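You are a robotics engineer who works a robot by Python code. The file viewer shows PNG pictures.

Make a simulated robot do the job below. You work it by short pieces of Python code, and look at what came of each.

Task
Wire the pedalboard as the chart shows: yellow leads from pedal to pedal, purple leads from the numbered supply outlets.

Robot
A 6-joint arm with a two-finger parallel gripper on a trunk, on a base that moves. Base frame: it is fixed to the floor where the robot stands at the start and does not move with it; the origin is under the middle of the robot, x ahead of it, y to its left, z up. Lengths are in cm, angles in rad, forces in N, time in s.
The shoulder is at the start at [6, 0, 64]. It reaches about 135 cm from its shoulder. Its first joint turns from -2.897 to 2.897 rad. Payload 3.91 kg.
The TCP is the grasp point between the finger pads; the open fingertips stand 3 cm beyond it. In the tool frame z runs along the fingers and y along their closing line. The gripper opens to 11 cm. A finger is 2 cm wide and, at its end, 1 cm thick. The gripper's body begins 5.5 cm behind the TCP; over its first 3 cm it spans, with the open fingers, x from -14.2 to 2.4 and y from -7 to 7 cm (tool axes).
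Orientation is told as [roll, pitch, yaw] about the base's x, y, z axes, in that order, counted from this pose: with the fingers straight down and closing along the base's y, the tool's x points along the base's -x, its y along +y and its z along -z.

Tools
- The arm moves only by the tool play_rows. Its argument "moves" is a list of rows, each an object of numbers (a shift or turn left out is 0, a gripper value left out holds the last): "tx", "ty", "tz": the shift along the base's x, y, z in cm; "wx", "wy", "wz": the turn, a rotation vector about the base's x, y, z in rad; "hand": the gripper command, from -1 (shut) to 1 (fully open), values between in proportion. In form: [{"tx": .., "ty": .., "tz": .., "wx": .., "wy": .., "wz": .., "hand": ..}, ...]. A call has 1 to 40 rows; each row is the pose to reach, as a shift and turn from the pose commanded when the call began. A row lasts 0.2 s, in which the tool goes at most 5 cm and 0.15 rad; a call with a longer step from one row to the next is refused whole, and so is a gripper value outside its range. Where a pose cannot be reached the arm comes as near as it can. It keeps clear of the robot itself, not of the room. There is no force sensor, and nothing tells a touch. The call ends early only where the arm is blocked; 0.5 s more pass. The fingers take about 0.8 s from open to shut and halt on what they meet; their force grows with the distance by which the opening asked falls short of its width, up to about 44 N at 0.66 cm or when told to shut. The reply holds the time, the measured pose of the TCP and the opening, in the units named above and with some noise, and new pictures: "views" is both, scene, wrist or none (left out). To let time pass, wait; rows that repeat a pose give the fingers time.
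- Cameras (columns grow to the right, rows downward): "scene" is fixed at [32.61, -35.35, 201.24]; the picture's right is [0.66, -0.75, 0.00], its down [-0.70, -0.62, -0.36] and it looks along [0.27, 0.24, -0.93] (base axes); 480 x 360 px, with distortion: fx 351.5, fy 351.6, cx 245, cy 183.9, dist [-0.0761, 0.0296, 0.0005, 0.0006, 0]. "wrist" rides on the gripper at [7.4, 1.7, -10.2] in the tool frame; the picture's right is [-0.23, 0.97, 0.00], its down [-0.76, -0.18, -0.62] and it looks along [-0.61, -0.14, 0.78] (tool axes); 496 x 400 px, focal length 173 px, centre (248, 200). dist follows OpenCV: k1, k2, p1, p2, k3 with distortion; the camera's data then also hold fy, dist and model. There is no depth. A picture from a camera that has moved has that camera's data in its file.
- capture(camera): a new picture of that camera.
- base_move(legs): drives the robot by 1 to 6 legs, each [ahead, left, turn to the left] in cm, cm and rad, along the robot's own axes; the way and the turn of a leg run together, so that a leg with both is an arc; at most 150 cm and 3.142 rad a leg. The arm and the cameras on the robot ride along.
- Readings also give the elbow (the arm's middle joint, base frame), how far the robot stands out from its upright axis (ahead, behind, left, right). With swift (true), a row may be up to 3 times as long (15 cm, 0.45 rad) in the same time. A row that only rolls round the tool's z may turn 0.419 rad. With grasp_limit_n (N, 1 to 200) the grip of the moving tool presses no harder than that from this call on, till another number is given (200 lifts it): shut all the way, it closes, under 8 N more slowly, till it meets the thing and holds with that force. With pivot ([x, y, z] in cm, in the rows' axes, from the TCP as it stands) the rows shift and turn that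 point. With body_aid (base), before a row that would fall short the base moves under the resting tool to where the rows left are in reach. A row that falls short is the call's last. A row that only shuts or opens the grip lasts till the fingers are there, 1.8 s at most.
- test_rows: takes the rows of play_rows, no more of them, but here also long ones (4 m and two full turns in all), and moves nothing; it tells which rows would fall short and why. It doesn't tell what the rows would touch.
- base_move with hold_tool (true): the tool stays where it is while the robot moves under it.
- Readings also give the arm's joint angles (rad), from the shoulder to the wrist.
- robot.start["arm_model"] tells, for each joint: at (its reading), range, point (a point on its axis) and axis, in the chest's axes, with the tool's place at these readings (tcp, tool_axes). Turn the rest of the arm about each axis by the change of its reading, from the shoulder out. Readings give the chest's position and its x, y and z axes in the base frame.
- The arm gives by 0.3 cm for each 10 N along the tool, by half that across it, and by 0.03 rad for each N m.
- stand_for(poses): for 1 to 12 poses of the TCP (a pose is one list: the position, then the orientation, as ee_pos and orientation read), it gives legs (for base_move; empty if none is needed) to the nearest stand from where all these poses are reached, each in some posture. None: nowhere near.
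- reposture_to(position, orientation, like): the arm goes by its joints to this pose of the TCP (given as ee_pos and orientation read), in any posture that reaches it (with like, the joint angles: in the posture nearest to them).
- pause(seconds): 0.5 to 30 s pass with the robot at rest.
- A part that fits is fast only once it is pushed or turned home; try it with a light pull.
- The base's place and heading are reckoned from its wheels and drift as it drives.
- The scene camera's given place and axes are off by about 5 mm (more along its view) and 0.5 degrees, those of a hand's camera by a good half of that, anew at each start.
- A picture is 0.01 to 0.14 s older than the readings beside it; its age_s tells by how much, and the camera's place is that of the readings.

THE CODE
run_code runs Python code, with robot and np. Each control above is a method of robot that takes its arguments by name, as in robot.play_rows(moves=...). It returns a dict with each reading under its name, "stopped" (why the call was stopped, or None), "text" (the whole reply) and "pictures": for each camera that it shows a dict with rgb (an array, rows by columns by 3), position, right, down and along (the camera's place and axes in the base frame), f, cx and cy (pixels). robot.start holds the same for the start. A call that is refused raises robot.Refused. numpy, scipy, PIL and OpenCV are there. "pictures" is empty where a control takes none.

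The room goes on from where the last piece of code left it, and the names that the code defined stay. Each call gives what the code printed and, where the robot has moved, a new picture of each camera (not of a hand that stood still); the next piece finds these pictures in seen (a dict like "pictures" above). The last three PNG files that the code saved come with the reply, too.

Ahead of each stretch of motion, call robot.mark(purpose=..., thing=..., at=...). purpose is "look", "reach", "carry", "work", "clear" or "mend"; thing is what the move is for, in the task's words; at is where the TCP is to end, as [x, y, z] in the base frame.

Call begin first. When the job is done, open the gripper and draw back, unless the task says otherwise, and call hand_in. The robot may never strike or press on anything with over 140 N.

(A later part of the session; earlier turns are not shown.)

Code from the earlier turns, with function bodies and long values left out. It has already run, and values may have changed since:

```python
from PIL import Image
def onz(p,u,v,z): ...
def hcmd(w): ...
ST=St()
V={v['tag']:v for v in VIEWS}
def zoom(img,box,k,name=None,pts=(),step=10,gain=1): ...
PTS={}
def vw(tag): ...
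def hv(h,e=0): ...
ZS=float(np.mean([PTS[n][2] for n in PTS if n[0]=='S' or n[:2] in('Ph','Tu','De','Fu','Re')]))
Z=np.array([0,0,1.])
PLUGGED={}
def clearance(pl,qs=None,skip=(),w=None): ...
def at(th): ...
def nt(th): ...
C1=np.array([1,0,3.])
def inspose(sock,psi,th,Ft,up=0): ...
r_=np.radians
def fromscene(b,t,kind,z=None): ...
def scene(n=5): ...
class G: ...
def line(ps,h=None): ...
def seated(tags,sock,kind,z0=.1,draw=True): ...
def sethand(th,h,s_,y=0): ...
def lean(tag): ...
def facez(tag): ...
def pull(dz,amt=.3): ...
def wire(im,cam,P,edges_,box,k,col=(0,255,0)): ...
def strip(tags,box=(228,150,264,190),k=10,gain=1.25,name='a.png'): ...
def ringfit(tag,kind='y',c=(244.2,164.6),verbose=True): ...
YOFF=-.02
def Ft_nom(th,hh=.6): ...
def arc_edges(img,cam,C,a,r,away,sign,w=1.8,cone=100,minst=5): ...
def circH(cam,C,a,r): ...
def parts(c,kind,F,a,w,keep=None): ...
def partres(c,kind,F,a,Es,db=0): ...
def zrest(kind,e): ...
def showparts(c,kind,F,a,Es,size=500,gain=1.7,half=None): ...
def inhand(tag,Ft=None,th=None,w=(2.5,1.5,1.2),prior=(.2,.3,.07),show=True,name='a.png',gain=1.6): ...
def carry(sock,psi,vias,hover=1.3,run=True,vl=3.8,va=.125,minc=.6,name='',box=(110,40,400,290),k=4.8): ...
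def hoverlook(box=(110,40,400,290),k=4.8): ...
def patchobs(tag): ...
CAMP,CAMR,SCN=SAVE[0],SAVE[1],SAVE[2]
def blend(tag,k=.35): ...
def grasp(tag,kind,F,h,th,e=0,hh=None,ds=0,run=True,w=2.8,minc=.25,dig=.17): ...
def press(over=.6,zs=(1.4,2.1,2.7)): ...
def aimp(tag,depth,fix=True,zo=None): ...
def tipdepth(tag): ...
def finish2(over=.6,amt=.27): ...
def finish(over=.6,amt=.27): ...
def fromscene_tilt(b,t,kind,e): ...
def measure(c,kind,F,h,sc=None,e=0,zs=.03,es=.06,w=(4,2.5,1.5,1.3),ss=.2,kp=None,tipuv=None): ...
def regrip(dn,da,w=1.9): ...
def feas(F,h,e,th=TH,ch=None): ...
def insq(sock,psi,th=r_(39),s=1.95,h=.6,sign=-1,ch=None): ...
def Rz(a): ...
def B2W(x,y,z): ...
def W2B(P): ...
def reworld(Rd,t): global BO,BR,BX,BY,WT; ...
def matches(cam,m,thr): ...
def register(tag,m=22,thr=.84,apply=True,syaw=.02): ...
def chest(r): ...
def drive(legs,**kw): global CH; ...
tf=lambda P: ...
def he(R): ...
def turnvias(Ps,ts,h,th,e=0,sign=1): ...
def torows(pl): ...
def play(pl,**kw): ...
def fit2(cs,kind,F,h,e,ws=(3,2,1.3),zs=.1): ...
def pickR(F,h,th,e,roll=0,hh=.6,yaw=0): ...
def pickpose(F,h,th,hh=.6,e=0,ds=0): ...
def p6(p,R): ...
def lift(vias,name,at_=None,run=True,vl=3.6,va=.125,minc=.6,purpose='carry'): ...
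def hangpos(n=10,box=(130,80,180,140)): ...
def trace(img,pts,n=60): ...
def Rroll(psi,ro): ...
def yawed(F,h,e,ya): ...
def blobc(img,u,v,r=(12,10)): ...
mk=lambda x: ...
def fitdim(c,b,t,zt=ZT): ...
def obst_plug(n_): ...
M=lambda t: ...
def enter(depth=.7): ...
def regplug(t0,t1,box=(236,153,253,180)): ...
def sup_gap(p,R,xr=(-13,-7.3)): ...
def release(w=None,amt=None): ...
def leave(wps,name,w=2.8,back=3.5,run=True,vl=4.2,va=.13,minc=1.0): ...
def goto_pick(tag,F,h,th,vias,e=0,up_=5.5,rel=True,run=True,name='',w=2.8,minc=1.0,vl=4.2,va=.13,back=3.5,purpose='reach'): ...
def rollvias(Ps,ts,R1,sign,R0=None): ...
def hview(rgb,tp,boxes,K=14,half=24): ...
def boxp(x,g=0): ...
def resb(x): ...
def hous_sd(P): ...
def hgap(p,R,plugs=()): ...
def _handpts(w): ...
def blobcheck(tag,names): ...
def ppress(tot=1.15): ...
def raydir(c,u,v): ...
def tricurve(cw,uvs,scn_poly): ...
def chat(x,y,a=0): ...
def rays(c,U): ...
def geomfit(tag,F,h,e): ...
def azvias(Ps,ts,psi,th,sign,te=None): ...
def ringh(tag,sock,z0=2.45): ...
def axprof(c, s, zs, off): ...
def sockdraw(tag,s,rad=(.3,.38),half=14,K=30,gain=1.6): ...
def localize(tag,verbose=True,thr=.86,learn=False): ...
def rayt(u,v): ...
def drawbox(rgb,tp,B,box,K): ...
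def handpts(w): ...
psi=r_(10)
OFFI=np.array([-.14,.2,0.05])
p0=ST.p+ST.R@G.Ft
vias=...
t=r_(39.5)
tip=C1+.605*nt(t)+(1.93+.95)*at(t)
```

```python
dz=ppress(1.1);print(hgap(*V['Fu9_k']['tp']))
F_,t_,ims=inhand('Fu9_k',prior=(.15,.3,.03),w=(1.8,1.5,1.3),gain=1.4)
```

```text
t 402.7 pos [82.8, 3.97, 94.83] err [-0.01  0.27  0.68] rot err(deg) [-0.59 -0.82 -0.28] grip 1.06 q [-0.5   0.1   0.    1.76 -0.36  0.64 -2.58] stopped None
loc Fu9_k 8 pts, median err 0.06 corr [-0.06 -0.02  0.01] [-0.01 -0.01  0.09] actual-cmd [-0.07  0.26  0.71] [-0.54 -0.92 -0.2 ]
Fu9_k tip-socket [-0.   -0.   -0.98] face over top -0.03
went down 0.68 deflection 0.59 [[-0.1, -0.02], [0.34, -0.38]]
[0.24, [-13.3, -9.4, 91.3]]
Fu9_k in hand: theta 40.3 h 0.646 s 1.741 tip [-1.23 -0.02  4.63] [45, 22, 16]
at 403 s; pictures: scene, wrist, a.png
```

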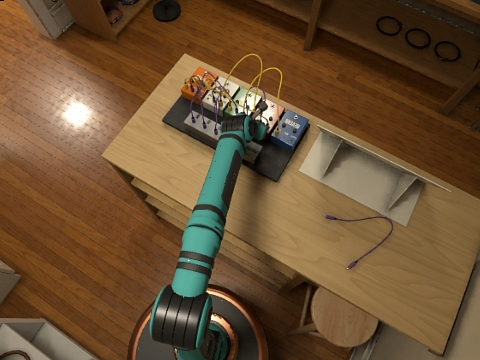

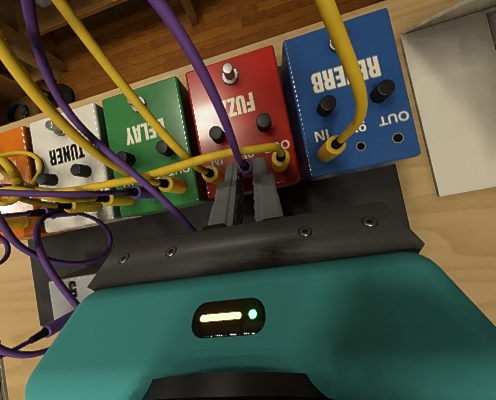

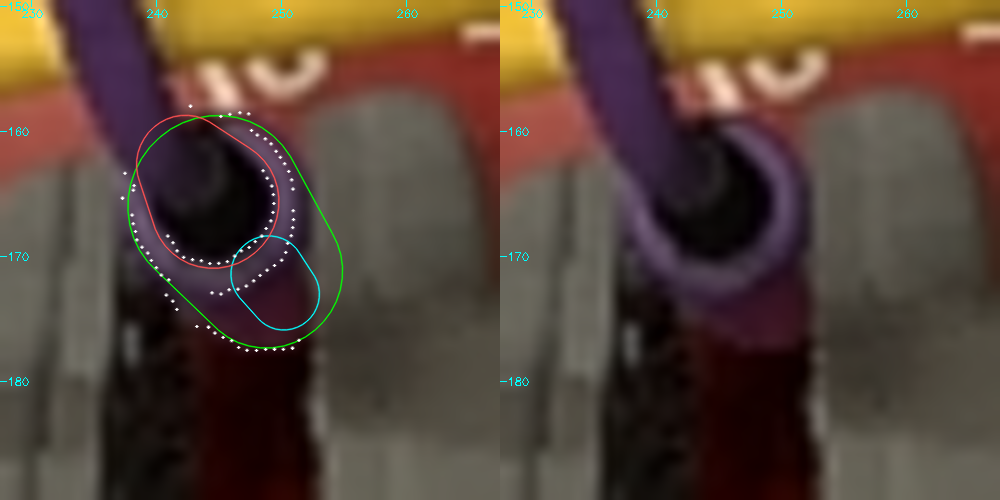

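```python
mv=pull(dz,.24);print(regplug('Fu9_k','Fu9_m'))
sc=scene(12);P5=[]
for b,t in(((336,218),(323.5,216)),((356.5,260.5),(346.5,268.5))):
    F0,h0=fromscene(b,t,'p');F,h,e=fit2([sc],'p',F0,h0,0,zs=.02);P5.append((F,h))
    for th in(44,48):
        pg,Rg=pickpose(F,h,r_(th),.72);q=feas(F,h,0,r_(th));print(q,q is not None and clearance([(pg,Rg,hcmd(2.6))],[q])[1:6],q is not None and clearance([(pg+Z*6,Rg,hcmd(2.6))],[q])[:3])
print([W2B(onz(SCN,*u,85.3)).round(1) for u in((350,220),(365,218),(380,216.5),(390,221),(392,228),(385,238),(370,251))])
zoom(sc['rgb'],(310,195,410,280),11,'c.png',step=10)
```

```text
t 403.3 pos [82.83, 3.98, 94.85] err [ 0.02  0.28 -0.14] rot err(deg) [-0.69 -0.49 -0.2 ] grip 1.06 q [-0.5   0.1   0.    1.76 -0.35  0.64 -2.59] stopped None
loc Fu9_m 7 pts, median err 0.05 corr [-0.06  0.02  0.01] [ 0.02 -0.01  0.04] actual-cmd [-0.04  0.26 -0.11] [-0.64 -0.53 -0.15]
Fu9_m tip-socket [-0.01 -0.01 -0.98] face over top -0.03
pull: plug rose by -0.003 of 0.24
[[-0.01 -0.01]
 [ 0.07 -0.06]]
len 4.33 of 4.47 F [ 74.88 -34.23  85.6 ] heading 121.5
F [ 74.86 -34.21  85.61] board [-16.97 -45.82  85.61] heading 120.2 elev 1.4 over rest 0.0 [29]
[ 0.28  0.29  0.    1.69  0.54  1.77 -2.43] [(1.56, 'finger', 'table', 0), (3.0, 'camera', 'table', 0), (4.76, 'palm', 'table', 0), (5.67, 'wrist', 'gusset', 0), (5.73, 'wrist', 'chart', 0)] [(2.9, 'wrist', 'chart', 0), (5.89, 'tip', 'table', 0), (6.46, 'fore', 'chart', 0)]
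[ 0.27  0.27  0.    1.69  0.5   1.73 -2.42] [(1.68, 'finger', 'table', 0), (4.03, 'camera', 'table', 0), (5.24, 'palm', 'table', 0), (5.55, 'wrist', 'chart', 0), (6.28, 'fore', 'chart', 0)] [(2.98, 'wrist', 'chart', 0), (5.89, 'tip', 'table', 0), (6.28, 'fore', 'chart', 0)]
len 4.41 of 4.47 F [ 66.   -50.13  85.6 ] heading 166.9
F [ 65.96 -50.23  85.59] board [-28.71 -59.89  85.59] heading 167.9 elev 0.9 over rest 0.0 [30]
None False False
None False False
[array([-13.8, -53.6,  85.3]), array([-10.5, -57.8,  85.3]), array([ -7.4, -62.2,  85.3]), array([ -7.1, -65.9,  85.3]), array([ -9.1, -67.4,  85.3]), array([-13.6, -66.6,  85.3]), array([-20.2, -63.9,  85.3])]
at 403 s; pictures: scene, wrist, a.png, c.png
```

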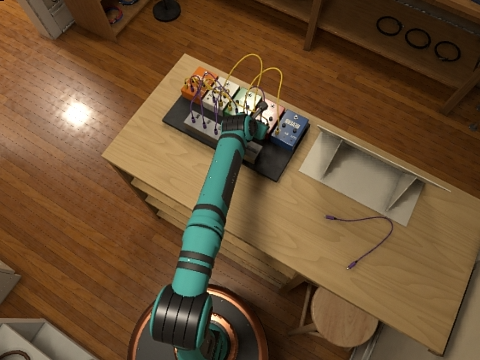

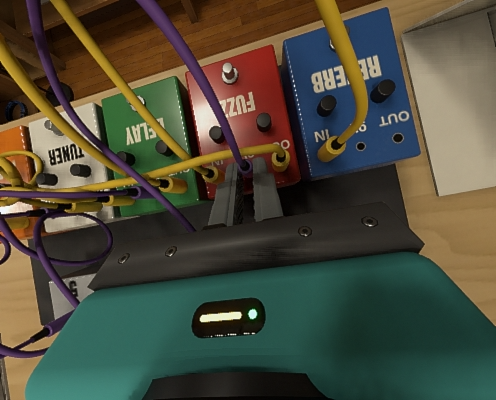

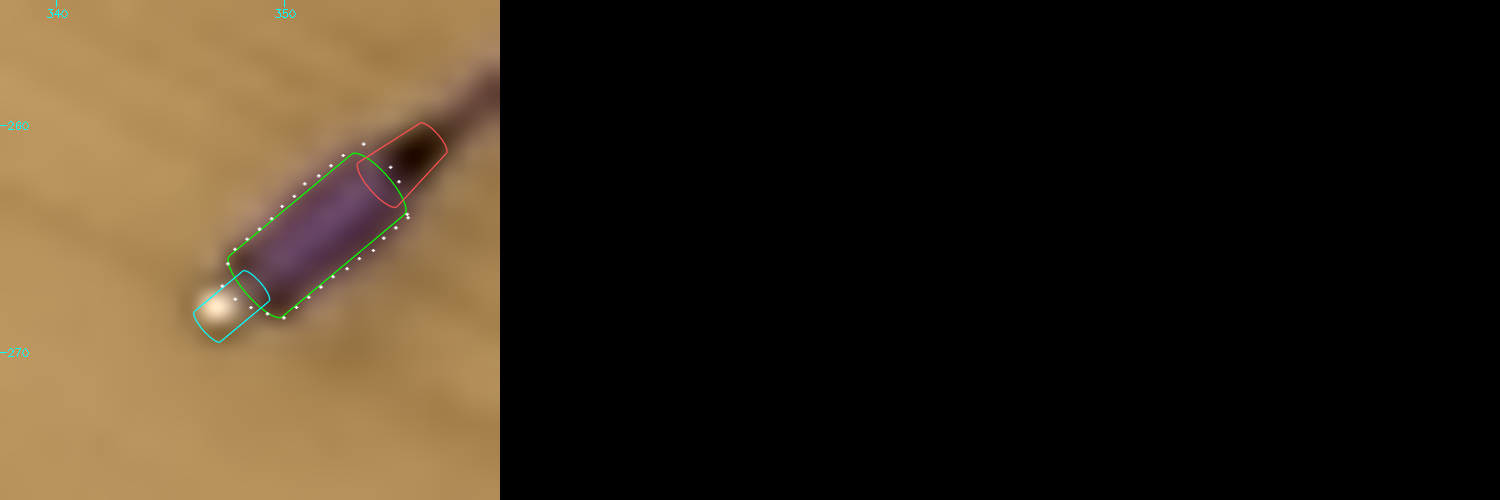

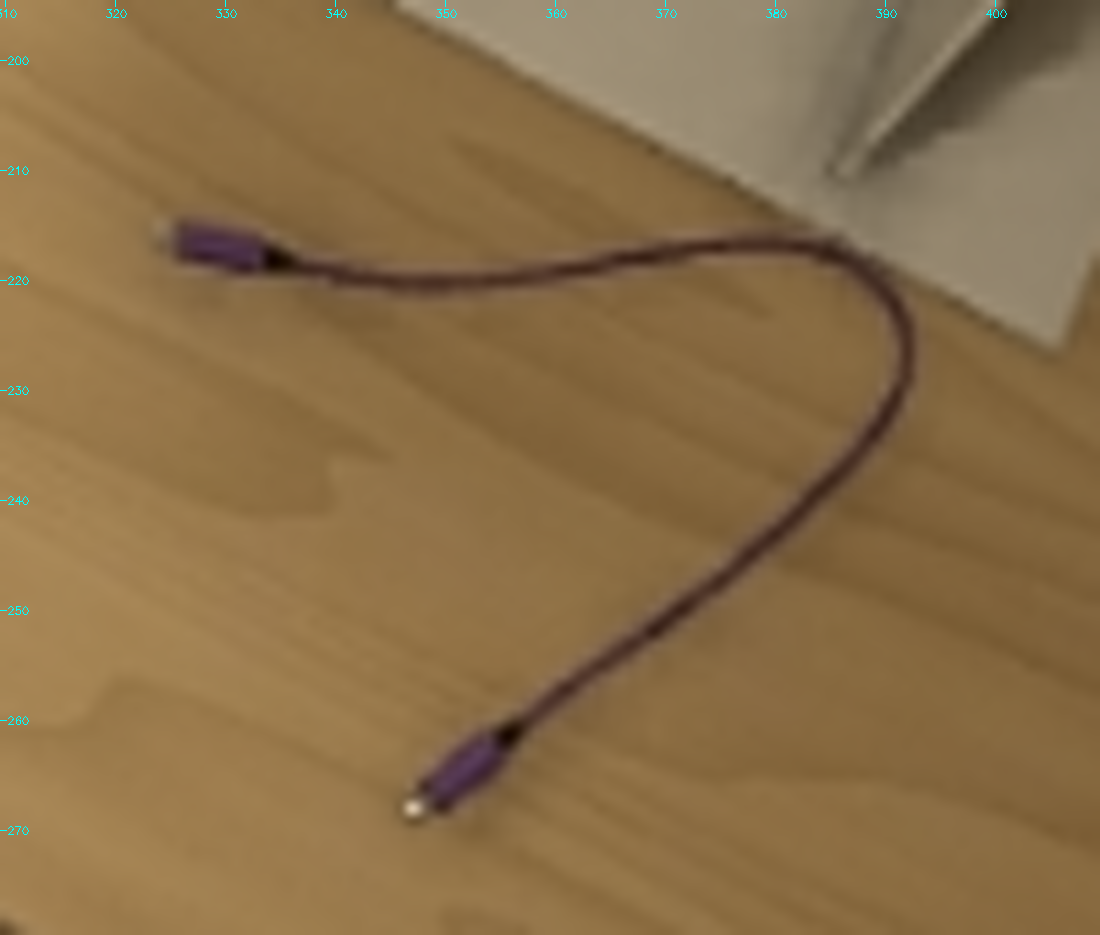

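```python
PLUGGED['Fu9']='p';G.rw=1.6;G.amt=.22
F5,h5=yawed(P5[0][0],P5[0][1],0,r_(-4));F5[2]=85.56;th5=r_(44)
vias=turnvias([(74,1.5,104),(67.5,-12,104),(70,-29,98.5)],[.03,.42,.88],h5,th5,0,-1)
c=goto_pick('p5a_h',F5,h5,th5,vias,w=2.6,name='purple lead for outlet 2',back=4,va=.125,up_=4.8,vl=4.0,minc=3)
if c:
    sc=scene(8);zoom(sc['rgb'],(160,40,440,300),4.4,'c.png');zoom(c['rgb'],(0,0,496,300),2.6,'b.png',step=20)
    F1,h1,e1=measure(c,'p',P5[0][0],P5[0][1],e=r_(-1),ss=.4,es=.04,w=(6,4,2.5,1.5,1.3))
```

```text
23 rows; ik 0.01 [0.] q [ 0.3   0.26  0.    1.64  0.57  1.81 -2.35] [ 0.29  0.28  0.    1.71  0.57  1.74 -2.39] max [0.57 1.81 2.62] min q6 0.64 dq 0.11 
 [(4.09, 'wrist', 'chart', 18), (4.6, 'tip', 'table', 18), (4.88, 'fore', 'chart', 18), (5.66, 'tip', 'plugS1', 0)] 
 at grasp [(-0.04, 'tip', 'table', 0), (1.63, 'finger', 'table', 0), (3.07, 'camera', 'table', 0), (4.82, 'palm', 'table', 0), (5.68, 'palm', 'gusset', 0)]
t 409.4 pos [76.66, -37.15, 92.62] err [-0.16  0.33  0.22] rot err(deg) [-0.27  0.18  0.89] grip 2.58 q [ 0.29  0.25  0.    1.64  0.57  1.82 -2.35] stopped None
fit F [ 74.94 -34.16  85.65] heading 119.1 elev 2.0 over rest 0.01 along shift 0.0 [68, 0, 15] []
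at 409 s; pictures: scene, wrist, c.png, b.png, a.png
```

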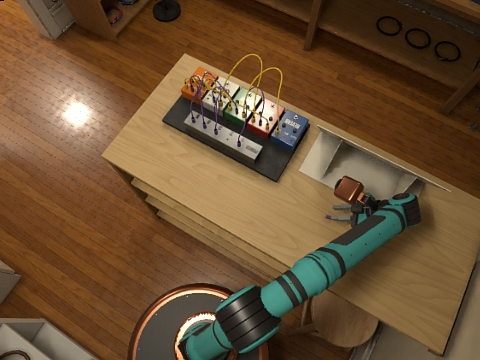

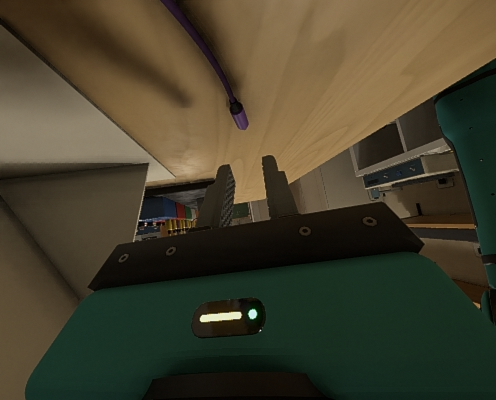

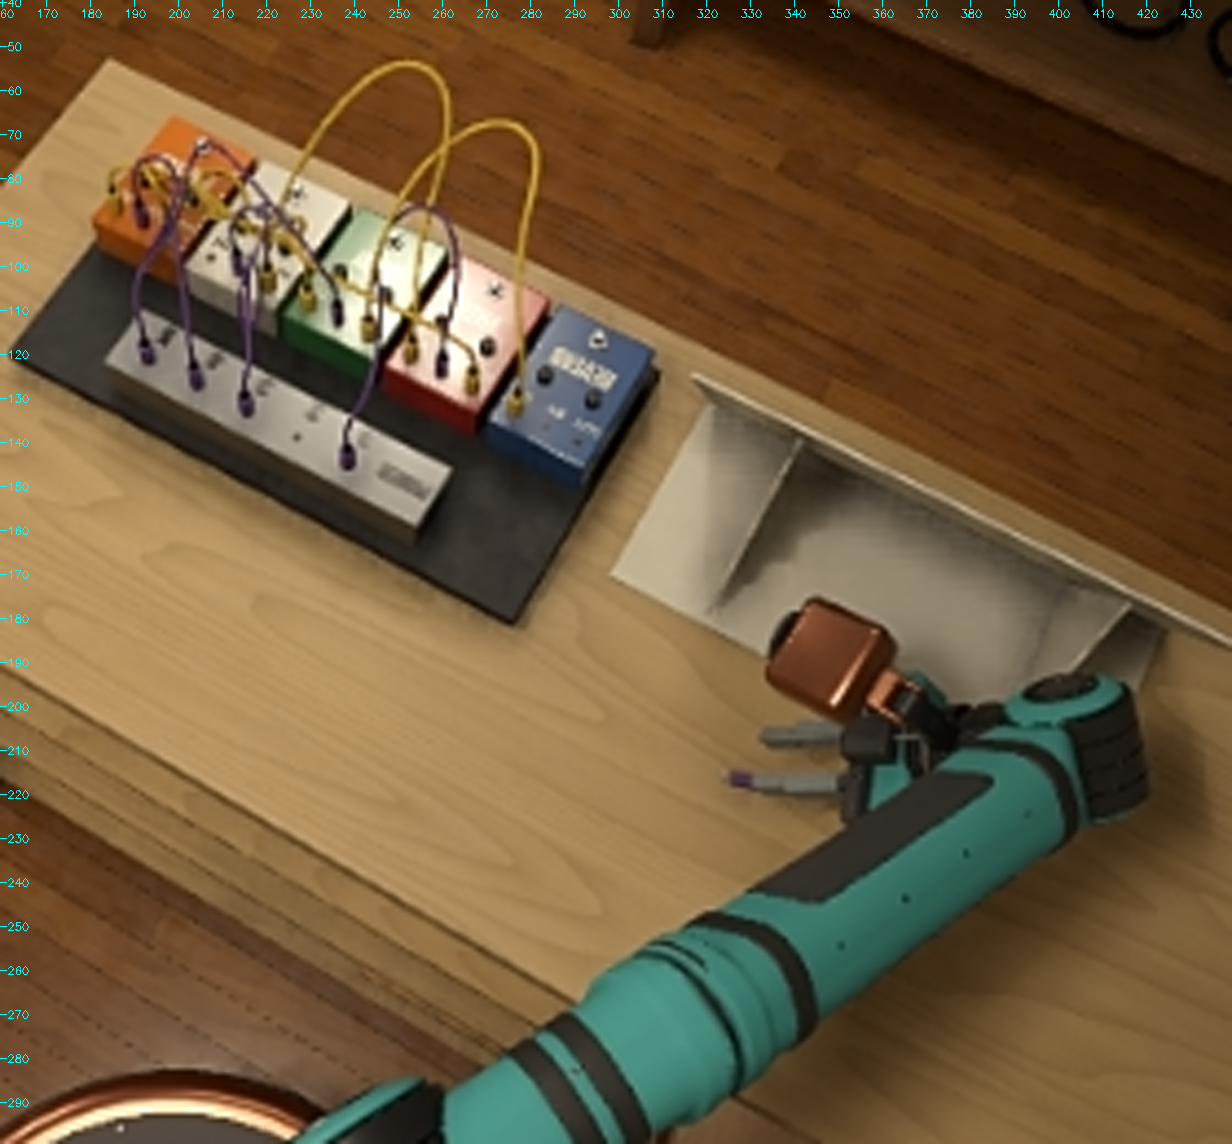

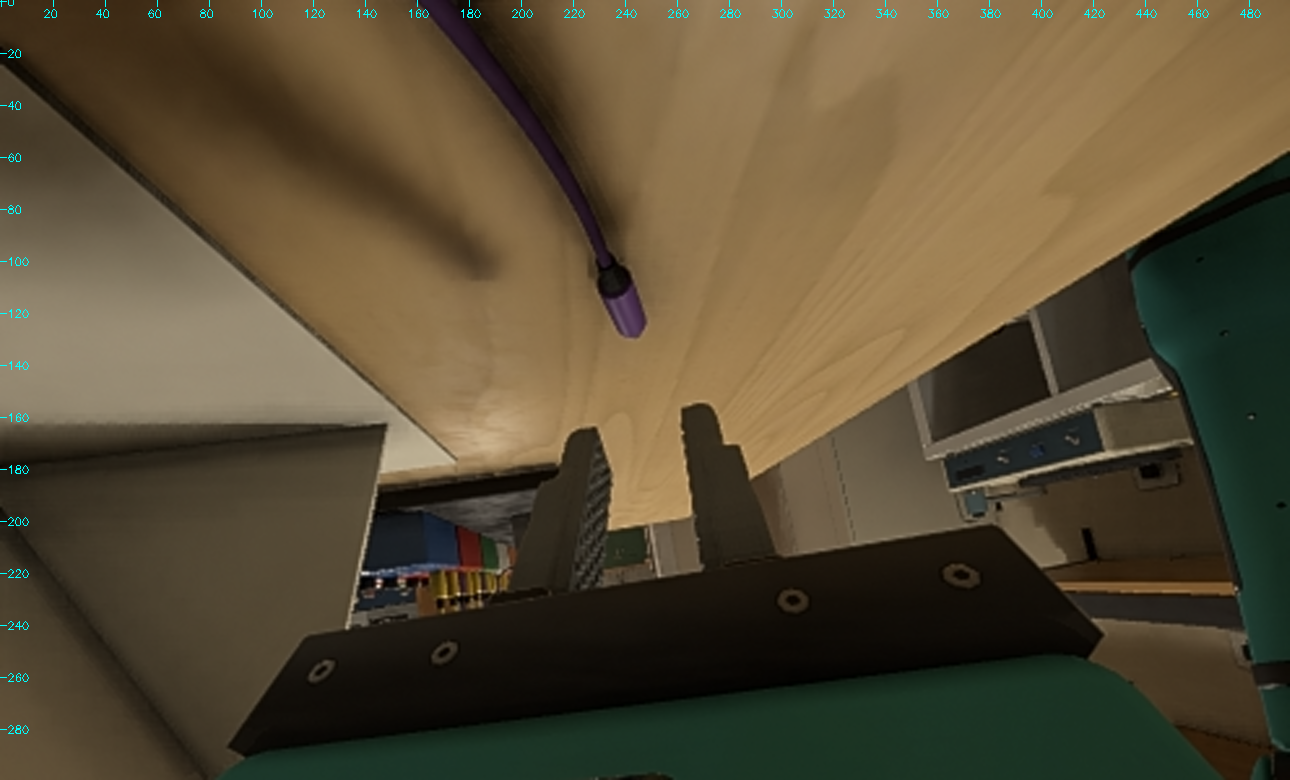

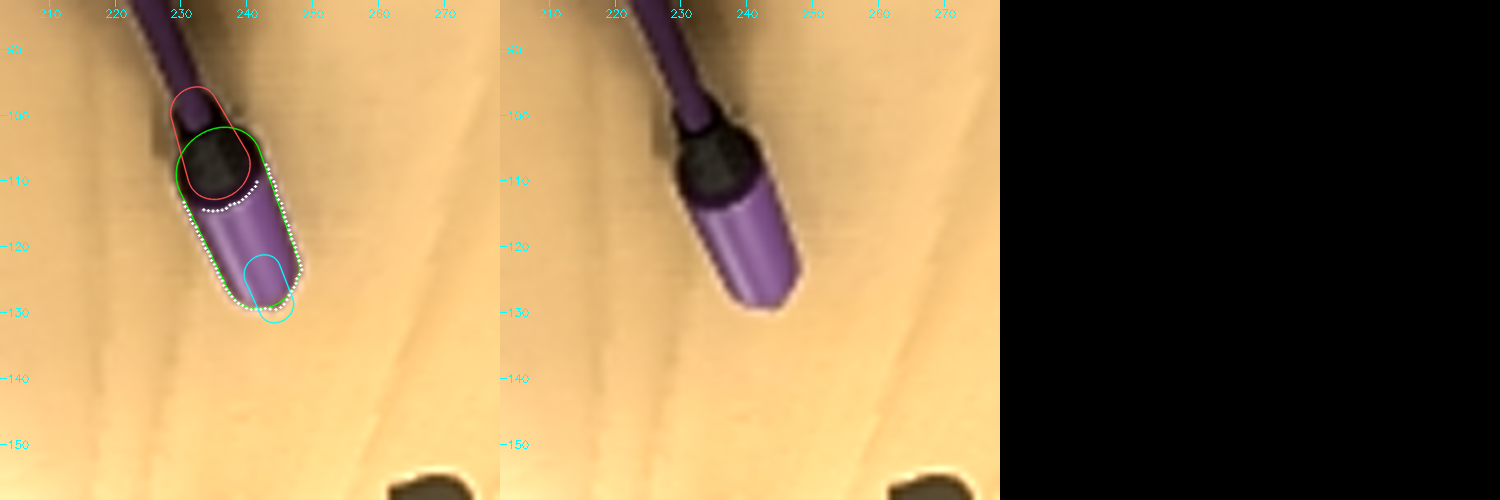

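```python
Fa1=np.array([*(F1+hv(h1)*.1)[:2],85.56])
c=grasp('p5a_h','p',Fa1,h1,th5,0,w=2.6,dig=.2,minc=.5,ds=.1)
if c: F_,t_,_=geomfit('p5a_hc',Fa1,h1,0)
```

```text
h 0.76 offset [-0.2   0.34  0.28] [(-0.2, 'tip', 'table', 3), (1.47, 'finger', 'table', 3), (2.91, 'camera', 'table', 3), (4.27, 'wrist', 'chart', 0), (4.66, 'palm', 'table', 3)]
t 411.3 pos [76.81, -37.21, 87.85] err [0.08 0.16 0.52] rot err(deg) [0.26 0.15 0.75] grip 1.07 q [ 0.28  0.29  0.    1.69  0.54  1.77 -2.43] stopped None
actual-cmd [0.04 0.21 0.55]
p5a_hc in hand: theta 41.1 h 0.695 s 1.682 tip [-1.25 -0.02  4.53] [31, 17, 15]
geom: th 43.7 h 0.48 s 2.13 y 0.09
p5a_hc in hand: theta 44.9 h 0.499 s 2.045 tip [-1.47 -0.02  4.77] [30, 2, 17]
at 411 s; pictures: scene, wrist, a.png
```

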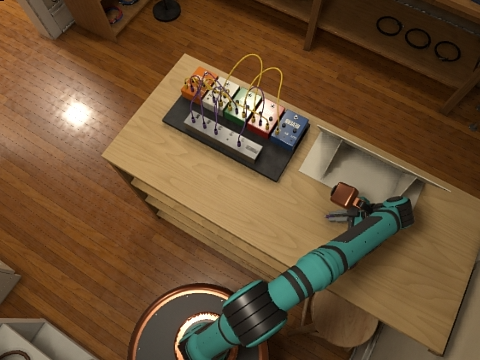

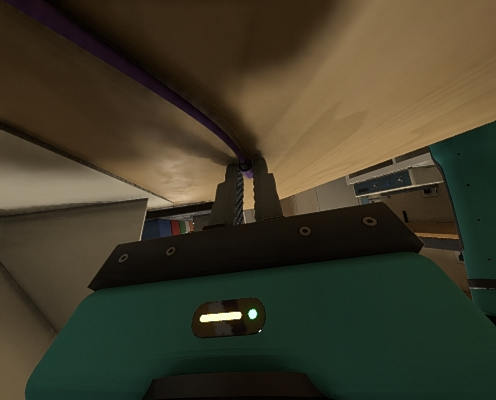

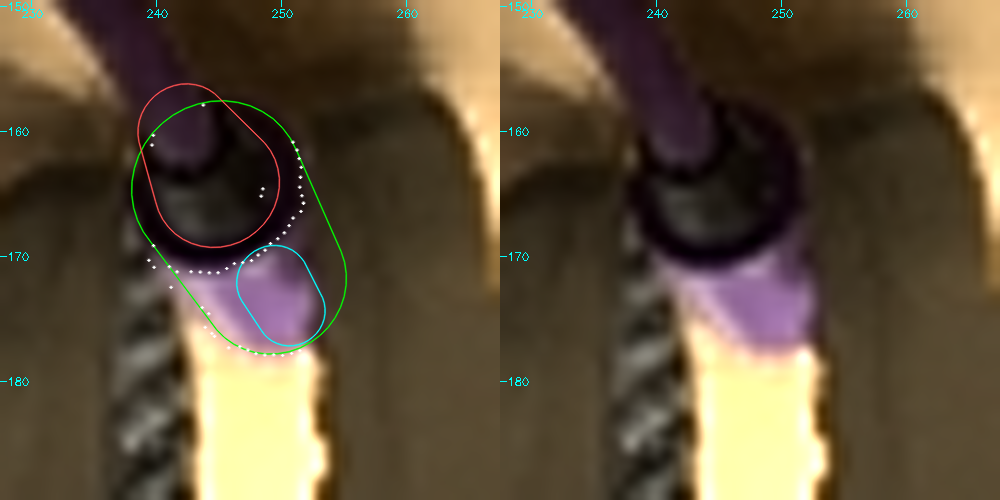

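```python
sethand(44.5,.5,2.07,YOFF)
psi=r_(17);OFFI=np.array([-.14,.21,0.05])
vias=azvias([(74.3,-33.8,88.4),(70,-30,94),(65,-20,101),(63,-6,103),(66,5.5,100.3),(70.6,8.6,97.2)],[0,.06,.3,.62,.92,1],psi,G.th,+1,te=[0,.12,.4,.7,.95,1])
if carry('S2',psi,vias,hover=1.3,name='purple lead into supply outlet 2',va=.12,minc=1.5,vl=3.2,box=(170,90,400,290),k=5.4):
    blobcheck('S2_i',['Re9'])
```

```text
24 rows; ik 0.02 [0.] q [-0.66 -0.05  0.    1.92 -0.47  0.58 -2.47] [-0.66 -0.04  0.    1.95 -0.51  0.55 -2.43] max [0.55 1.81 2.5 ] dq 0.12 
 [(2.26, 'tip', 'plugS1', 22), (2.85, 'finger', 'plugS1', 22), (2.89, 'tip', 'supply', 22), (2.9, 'tip', 'plugS3', 22)] plug (1.27, 'supply') 
 seated [(0.69, 'tip', 'supply', 0), (1.76, 'finger', 'plugS1', 0), (2.1, 'tip', 'plugS1', 0), (2.13, 'tip', 'plugS3', 0), (2.26, 'finger', 'plugS3', 0)]
t 417.5 pos [70.37, 8.39, 97.25] err [-0.17  0.03  0.2 ] rot err(deg) [-0.86 -0.41 -0.24] grip 1.07 q [-0.67 -0.06  0.    1.92 -0.5   0.59 -2.45] stopped None
loc S2_i 10 pts, median err 0.14 corr [ 0.07 -0.05 -0.02] [-0.05 -0.03  0.03] actual-cmd [-0.11  0.03  0.15] [-0.87 -0.45 -0.21]
S2_i in hand: theta 46.3 h 0.53 s 1.922 tip [-1.44 -0.02  4.6 ] [51, 21, 17]
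Re9 [ 0.17 -0.24] [ 0.03 -0.01];
at 418 s; pictures: scene, wrist, a.png, b.png, c.png
```

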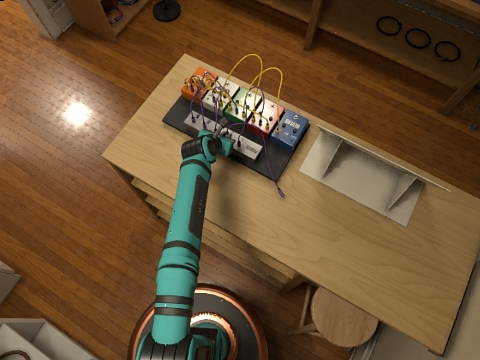

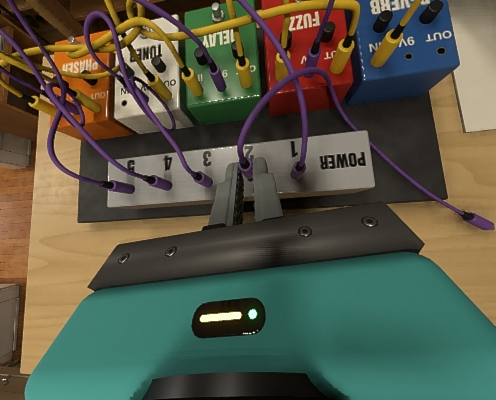

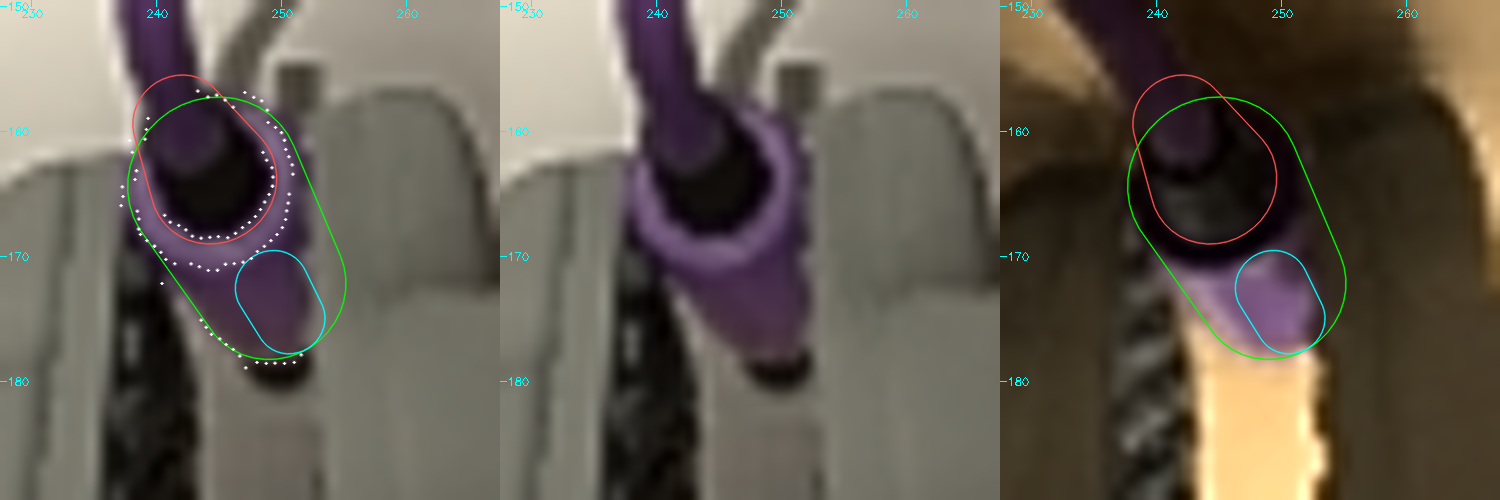

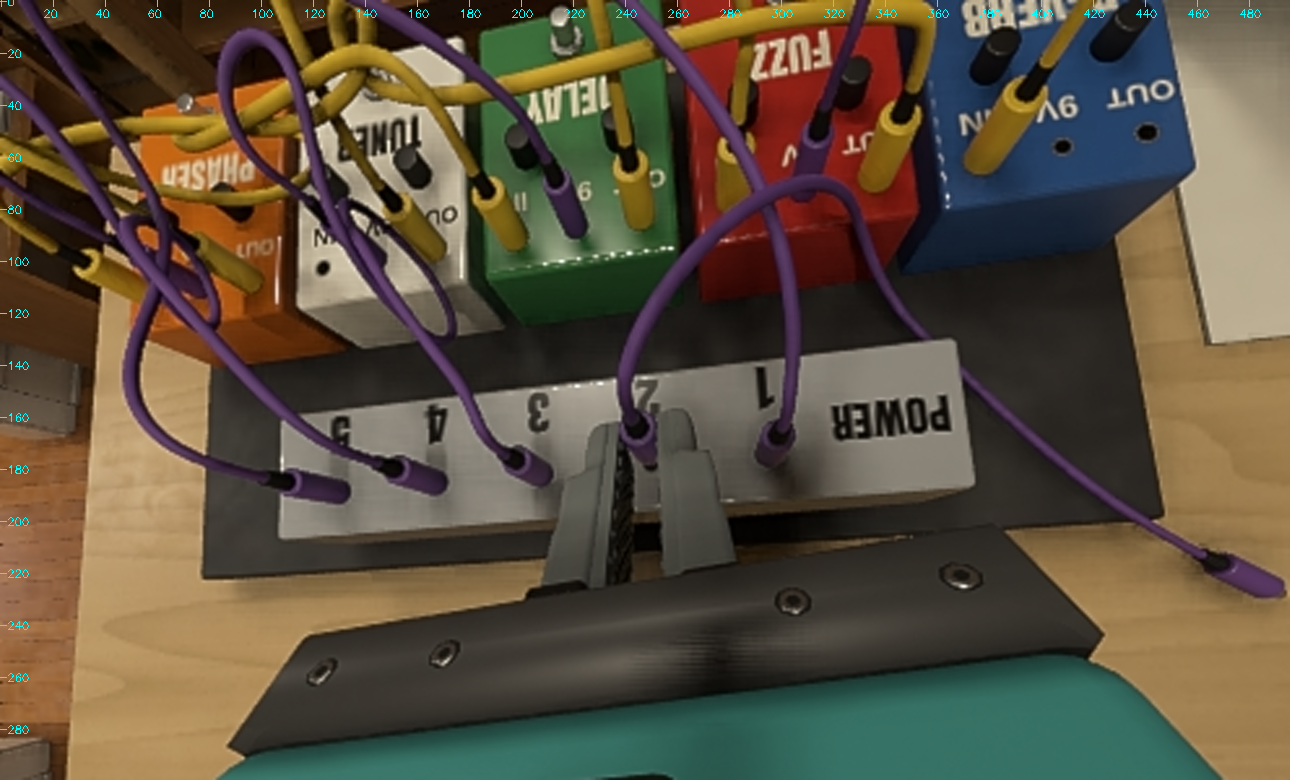

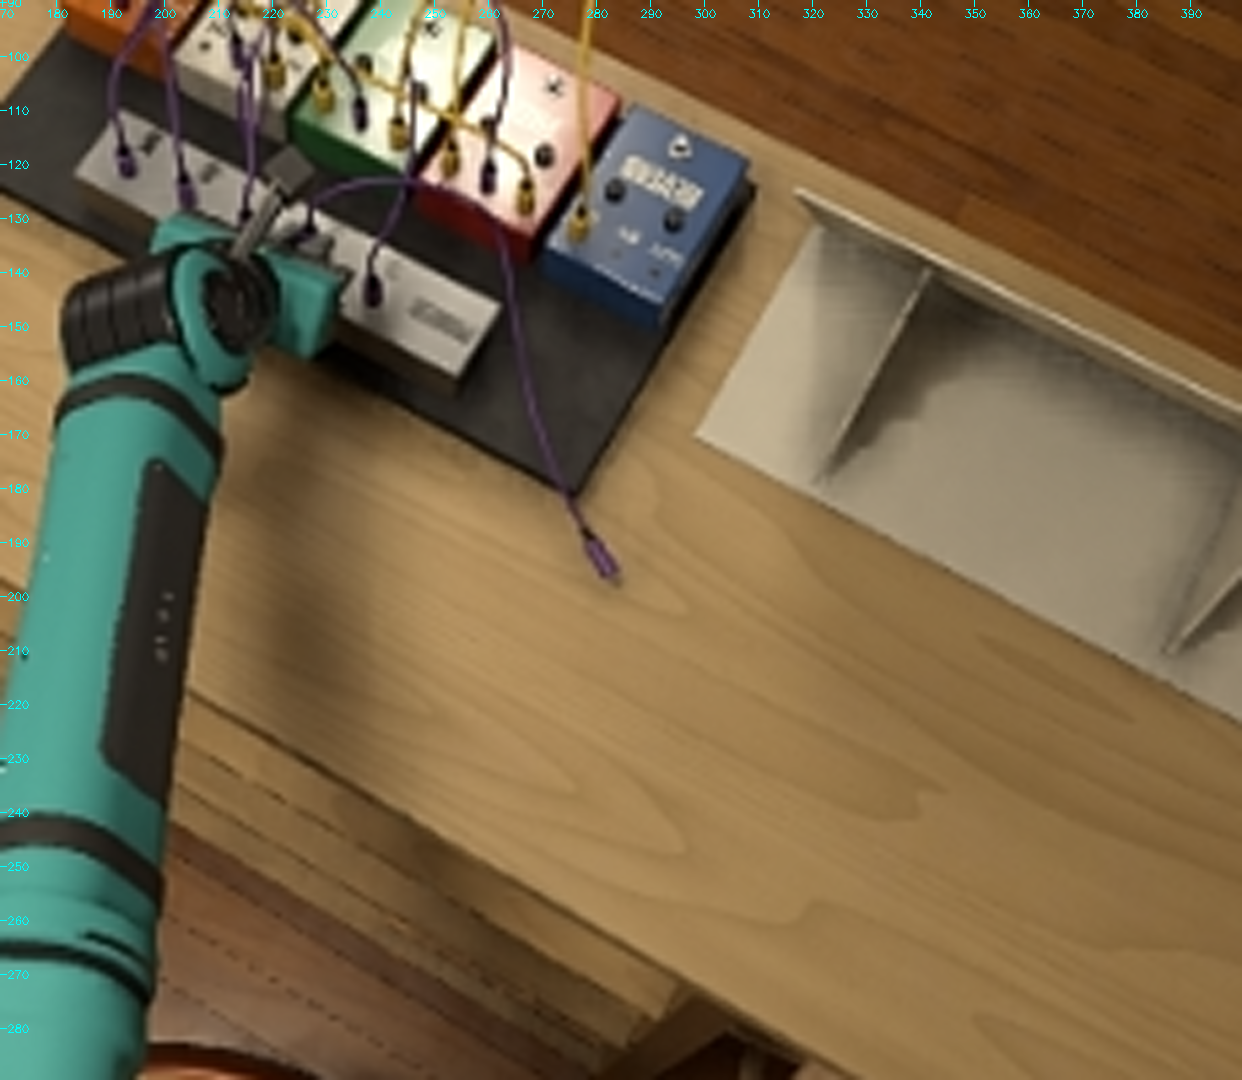

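```python
sethand(46.2,.51,2.08,YOFF)
dz=enter(.5);print(regplug('S2_i','S2_j'))
```

```text
tip-socket at hover [-0.03 -0.29  1.41]
t 419.1 pos [70.33, 8.69, 95.33] err [-0.14  0.14  0.23] rot err(deg) [-0.73 -0.5  -0.41] grip 1.07 q [-0.67 -0.05  0.    1.96 -0.56  0.53 -2.37] stopped None
loc S2_j 8 pts, median err 0.11 corr [ 0.01 -0.09 -0.01] [-0.09 -0.01 -0.08] actual-cmd [-0.12  0.02  0.26] [-0.76 -0.57 -0.48]
S2_j tip-socket [-0.   -0.01 -0.36] face over top 0.59
held back by 0.14
[[-0.08 -0.06]
 [ 0.   -0.  ]]
at 419 s; pictures: scene, wrist
```

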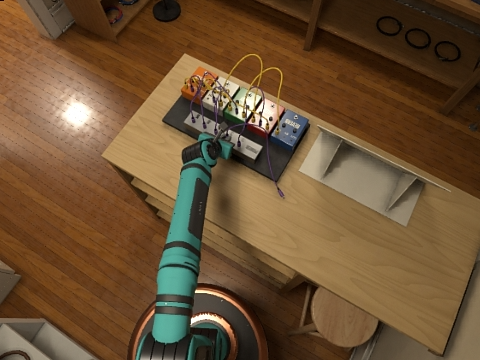

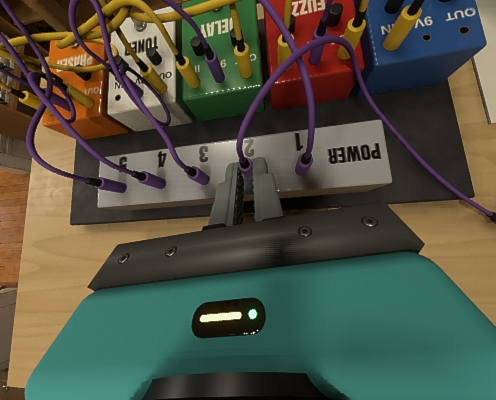

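```python
dz=ppress(1.15);print(ringh('S2_k','S2',2.5)[:2])
F_,t_,ims=inhand('S2_k',prior=(.15,.3,.03),w=(1.8,1.5,1.3),gain=1.3)
```

```text
t 420.3 pos [70.35, 8.45, 94.69] err [-0.12 -0.1   0.74] rot err(deg) [-0.49 -0.73 -0.31] grip 1.07 q [-0.67 -0.05  0.    1.97 -0.58  0.52 -2.35] stopped None
loc S2_k 8 pts, median err 0.12 corr [0.02 0.04 0.03] [-0.06 -0.06 -0.11] actual-cmd [-0.14  0.    0.8 ] [-0.6  -0.85 -0.51]
S2_k tip-socket [-0.   -0.01 -0.95] face over top -0.0
went down 0.6 deflection 0.68 [[-0.0, -0.02], [-0.03, -0.03]]
(0.08, [46, 21, 16])
S2_k in hand: theta 46.7 h 0.511 s 1.921 tip [-1.44 -0.02  4.6 ] [47, 21, 17]
at 420 s; pictures: scene, wrist, a.png
```

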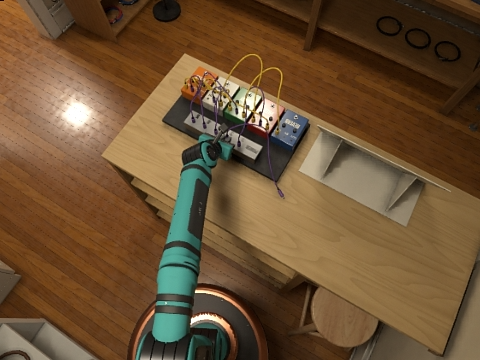

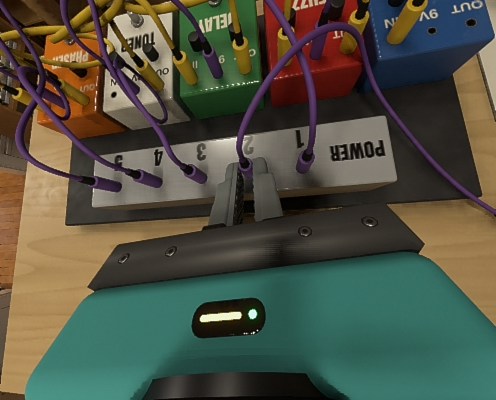

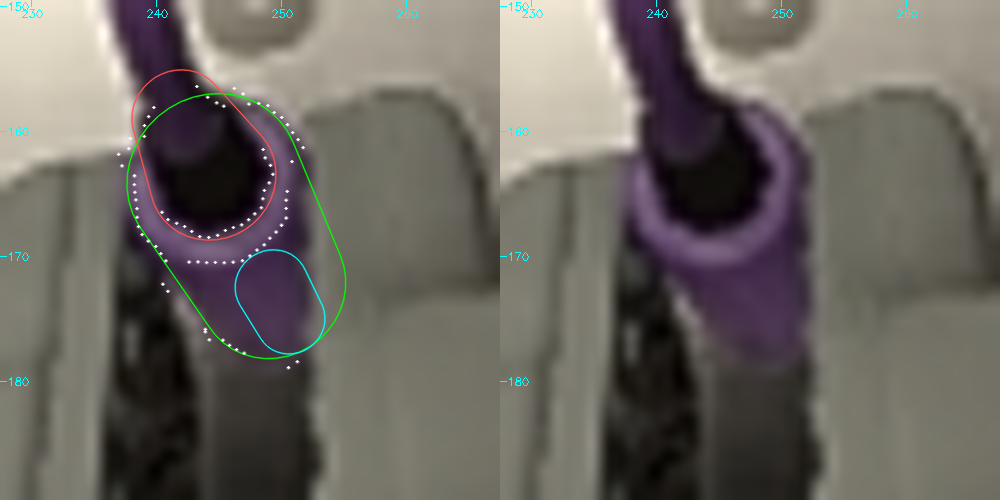

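```python
mv=pull(dz,.24);print(regplug('S2_k','S2_m'));PLUGGED['S2']='p'
sc=scene(12);zoom(sc['rgb'],(225,110,315,210),10,'c.png',step=10)
F0,h0=fromscene((277.3,187.5),(283.8,198),'p')
F6,h6,e6=fit2([vw('S2_i'),sc],'p',F0,h0,r_(-6),ws=(5,3,2,1.3),zs=.08)
A=tricurve(vw('S2_m'),[(490,211),(450,180),(410,138),(380,95),(366,60),(355,32),(335,24),(300,42),(270,75)],[(277.5,188),(271,172),(266,157),(263.5,142),(261.5,131),(256,125),(245,122),(233,124),(227,129)])
for th in(40,44,48,52):
    for ya in(0,10):
        Fy,hy=yawed(F6,h6,e6,r_(ya));pg,Rg=pickpose(Fy,hy,r_(th),.72,e6);q=feas(Fy,hy,e6,r_(th));print(th,ya,q,[(x[0],x[1],x[2]) for x in clearance([(pg,Rg,hcmd(2.6))])[:5]])
for th in(38,41,44,48):
    for ps in(5,9,25,30,36):
        sg=-1 if ps<17 else 1;q,e,cl=insq('Re9',r_(ps),r_(th),1.9,.55,sign=sg);Ft=C1+.55*nt(r_(th))+1.9*at(r_(th));p,R=inspose('Re9',r_(ps),r_(th),Ft,0)
        print('Re9',th,ps,q[4:].round(2),round(e,2),hgap(p,R)[0],[(x[0],x[1],x[2]) for x in clearance([(p,R,hcmd(1.6))])[:4]])
```

```text
t 420.9 pos [70.4, 8.47, 94.72] err [-0.07 -0.08 -0.15] rot err(deg) [-0.94 -0.09 -0.38] grip 1.07 q [-0.67 -0.05  0.    1.97 -0.56  0.53 -2.37] stopped None
loc S2_m 7 pts, median err 0.13 corr [0.04 0.1  0.04] [-0.01 -0.03 -0.06] actual-cmd [-0.09  0.02 -0.08] [-0.92 -0.13 -0.47]
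S2_m tip-socket [-0.01 -0.02 -0.94] face over top 0.01
pull: plug rose by 0.008 of 0.24
[[ 0.   -0.01]
 [-0.04 -0.16]]
len 4.47 of 4.47 F [ 70.84 -18.16  85.6 ] heading -110.1
F [ 70.92 -18.11  85.56] board [-17.83 -29.26  85.56] heading -107.4 elev -12.8 over rest 0.02 [81, 29]
(490, 211) board [-16.  -26.1] h -5.4 miss 0.0
(450, 180) board [-12.8 -21.7] h -3.7 miss 0.0
(410, 138) board [ -9.  -17.3] h -1.4 miss 0.0
(380, 95) board [ -5.5 -14.4] h 0.4 miss 0.0
(366, 60) board [ -3.7 -12.7] h 2.3 miss 0.0
(355, 32) board [ -3.7 -10.9] h 4.6 miss 0.0
(335, 24) board [-4.3 -9.2] h 6.0 miss 0.0
(300, 42) board [-13.   -5.4] h 13.4 miss 0.0
(270, 75) board [-12.2  -4.9] h 12.0 miss 0.0
40 0 [-0.39  0.18  0.    1.78 -0.48  1.63  2.36] [(-0.22, 'camera', 'supply'), (0.26, 'tip', 'table'), (2.11, 'finger', 'board'), (2.17, 'finger', 'table'), (2.19, 'tip', 'board')]
40 10 [-0.42  0.15  0.    1.82 -0.54  1.55  2.24] [(-0.73, 'camera', 'supply'), (0.26, 'tip', 'table'), (1.87, 'finger', 'board'), (1.95, 'tip', 'board'), (2.17, 'finger', 'table')]
44 0 [-0.38  0.16  0.    1.79 -0.44  1.58  2.34] [(0.26, 'tip', 'table'), (0.81, 'camera', 'supply'), (2.27, 'finger', 'board'), (2.27, 'finger', 'table'), (2.33, 'tip', 'board')]
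44 10 [-0.4   0.13  0.    1.83 -0.49  1.51  2.22] [(0.26, 'tip', 'table'), (0.27, 'camera', 'supply'), (2.04, 'finger', 'board'), (2.09, 'tip', 'board'), (2.27, 'finger', 'table')]
48 0 [-0.36  0.14  0.    1.8  -0.39  1.54  2.32] [(0.26, 'tip', 'table'), (1.86, 'camera', 'supply'), (2.36, 'finger', 'table'), (2.43, 'finger', 'board'), (2.46, 'tip', 'board')]
48 10 [-0.38  0.12  0.    1.83 -0.44  1.47  2.19] [(0.26, 'tip', 'table'), (1.31, 'camera', 'supply'), (2.2, 'finger', 'board'), (2.23, 'tip', 'board'), (2.36, 'finger', 'table')]
52 0 [-0.34  0.13  0.    1.81 -0.35  1.49  2.3 ] [(0.26, 'tip', 'table'), (2.43, 'finger', 'table'), (2.59, 'finger', 'board'), (2.61, 'tip', 'board'), (2.91, 'camera', 'supply')]
52 10 [-0.36  0.1   0.    1.83 -0.39  1.43  2.16] [(0.26, 'tip', 'table'), (2.35, 'camera', 'supply'), (2.37, 'finger', 'board'), (2.38, 'tip', 'board'), (2.43, 'finger', 'table')]
Re9 38 5 [-0.29  0.65 -2.68] 0.0 1.27 [(0.49, 'tip', 'plugReI'), (0.58, 'finger', 'plugReI'), (0.62, 'tip', 'pedals'), (1.46, 'housing', 'supply')]
Re9 38 9 [-0.21  0.63 -2.81] 0.0 1.66 [(0.51, 'tip', 'plugReI'), (0.62, 'tip', 'pedals'), (0.7, 'finger', 'plugReI'), (1.89, 'housing', 'supply')]
Re9 38 25 [0.15 0.62 2.91] 0.0 3.93 [(0.44, 'tip', 'plugReI'), (0.62, 'tip', 'pedals'), (1.28, 'finger', 'plugReI'), (2.15, 'tip', 'knobs')]
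Re9 38 30 [0.26 0.64 2.74] 0.0 4.96 [(0.43, 'tip', 'plugReI'), (0.62, 'tip', 'pedals'), (1.48, 'finger', 'plugReI'), (2.01, 'tip', 'knobs')]
Re9 38 36 [0.37 0.68 2.55] 0.0 6.31 [(0.47, 'tip', 'plugReI'), (0.62, 'tip', 'pedals'), (1.72, 'finger', 'plugReI'), (1.87, 'tip', 'knobs')]
Re9 41 5 [-0.35  0.59 -2.63] 0.0 0.6 [(0.5, 'tip', 'plugReI'), (0.54, 'tip', 'pedals'), (0.57, 'finger', 'plugReI'), (0.85, 'housing', 'supply')]
Re9 41 9 [-0.25  0.57 -2.77] 0.0 1.05 [(0.51, 'tip', 'plugReI'), (0.54, 'tip', 'pedals'), (0.71, 'finger', 'plugReI'), (1.33, 'housing', 'supply')]
Re9 41 25 [0.18 0.55 2.88] 0.0 3.57 [(0.44, 'tip', 'plugReI'), (0.54, 'tip', 'pedals'), (1.33, 'finger', 'plugReI'), (2.15, 'tip', 'knobs')]
Re9 41 30 [0.3  0.58 2.69] 0.0 4.67 [(0.43, 'tip', 'plugReI'), (0.54, 'tip', 'pedals'), (1.53, 'finger', 'plugReI'), (2.01, 'tip', 'knobs')]
Re9 41 36 [0.43 0.62 2.49] 0.0 6.08 [(0.47, 'tip', 'plugReI'), (0.54, 'tip', 'pedals'), (1.78, 'finger', 'plugReI'), (1.87, 'tip', 'knobs')]
Re9 44 5 [-0.41  0.53 -2.56] 0.01 0.13 [(0.46, 'tip', 'pedals'), (0.48, 'housing', 'supply'), (0.5, 'tip', 'plugReI'), (0.57, 'finger', 'plugReI')]
Re9 44 9 [-0.3   0.5  -2.72] 0.0 0.62 [(0.46, 'tip', 'pedals'), (0.5, 'tip', 'plugReI'), (0.72, 'finger', 'plugReI'), (0.96, 'housing', 'supply')]
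Re9 44 25 [0.22 0.48 2.84] 0.0 3.32 [(0.44, 'tip', 'plugReI'), (0.46, 'tip', 'pedals'), (1.38, 'finger', 'plugReI'), (2.15, 'tip', 'knobs')]
Re9 44 30 [0.36 0.52 2.64] 0.0 4.47 [(0.43, 'tip', 'plugReI'), (0.46, 'tip', 'pedals'), (1.59, 'finger', 'plugReI'), (2.01, 'tip', 'knobs')]
Re9 44 36 [0.51 0.57 2.42] 0.0 5.92 [(0.46, 'tip', 'pedals'), (0.47, 'tip', 'plugReI'), (1.84, 'finger', 'plugReI'), (1.87, 'tip', 'knobs')]
Re9 48 5 [-0.53  0.45 -2.45] 0.0 -0.02 [(0.34, 'housing', 'supply'), (0.37, 'tip', 'pedals'), (0.5, 'tip', 'plugReI'), (0.59, 'finger', 'plugReI')]
Re9 48 9 [-0.4   0.42 -2.63] 0.01 0.48 [(0.37, 'tip', 'pedals'), (0.5, 'tip', 'plugReI'), (0.75, 'finger', 'plugReI'), (0.8, 'housing', 'supply')]
Re9 48 25 [0.29 0.4  2.77] 0.0 3.19 [(0.37, 'tip', 'pedals'), (0.44, 'tip', 'plugReI'), (1.45, 'finger', 'plugReI'), (1.49, 'housing', 'board')]
Re9 48 30 [0.47 0.44 2.53] 0.0 4.36 [(0.37, 'tip', 'pedals'), (0.43, 'tip', 'plugReI'), (1.43, 'housing', 'board'), (1.66, 'finger', 'plugReI')]
Re9 48 36 [0.63 0.5  2.3 ] 0.01 5.81 [(0.37, 'tip', 'pedals'), (0.47, 'tip', 'plugReI'), (1.67, 'housing', 'board'), (1.87, 'tip', 'knobs')]
at 421 s; pictures: scene, wrist, c.png, a.png
```

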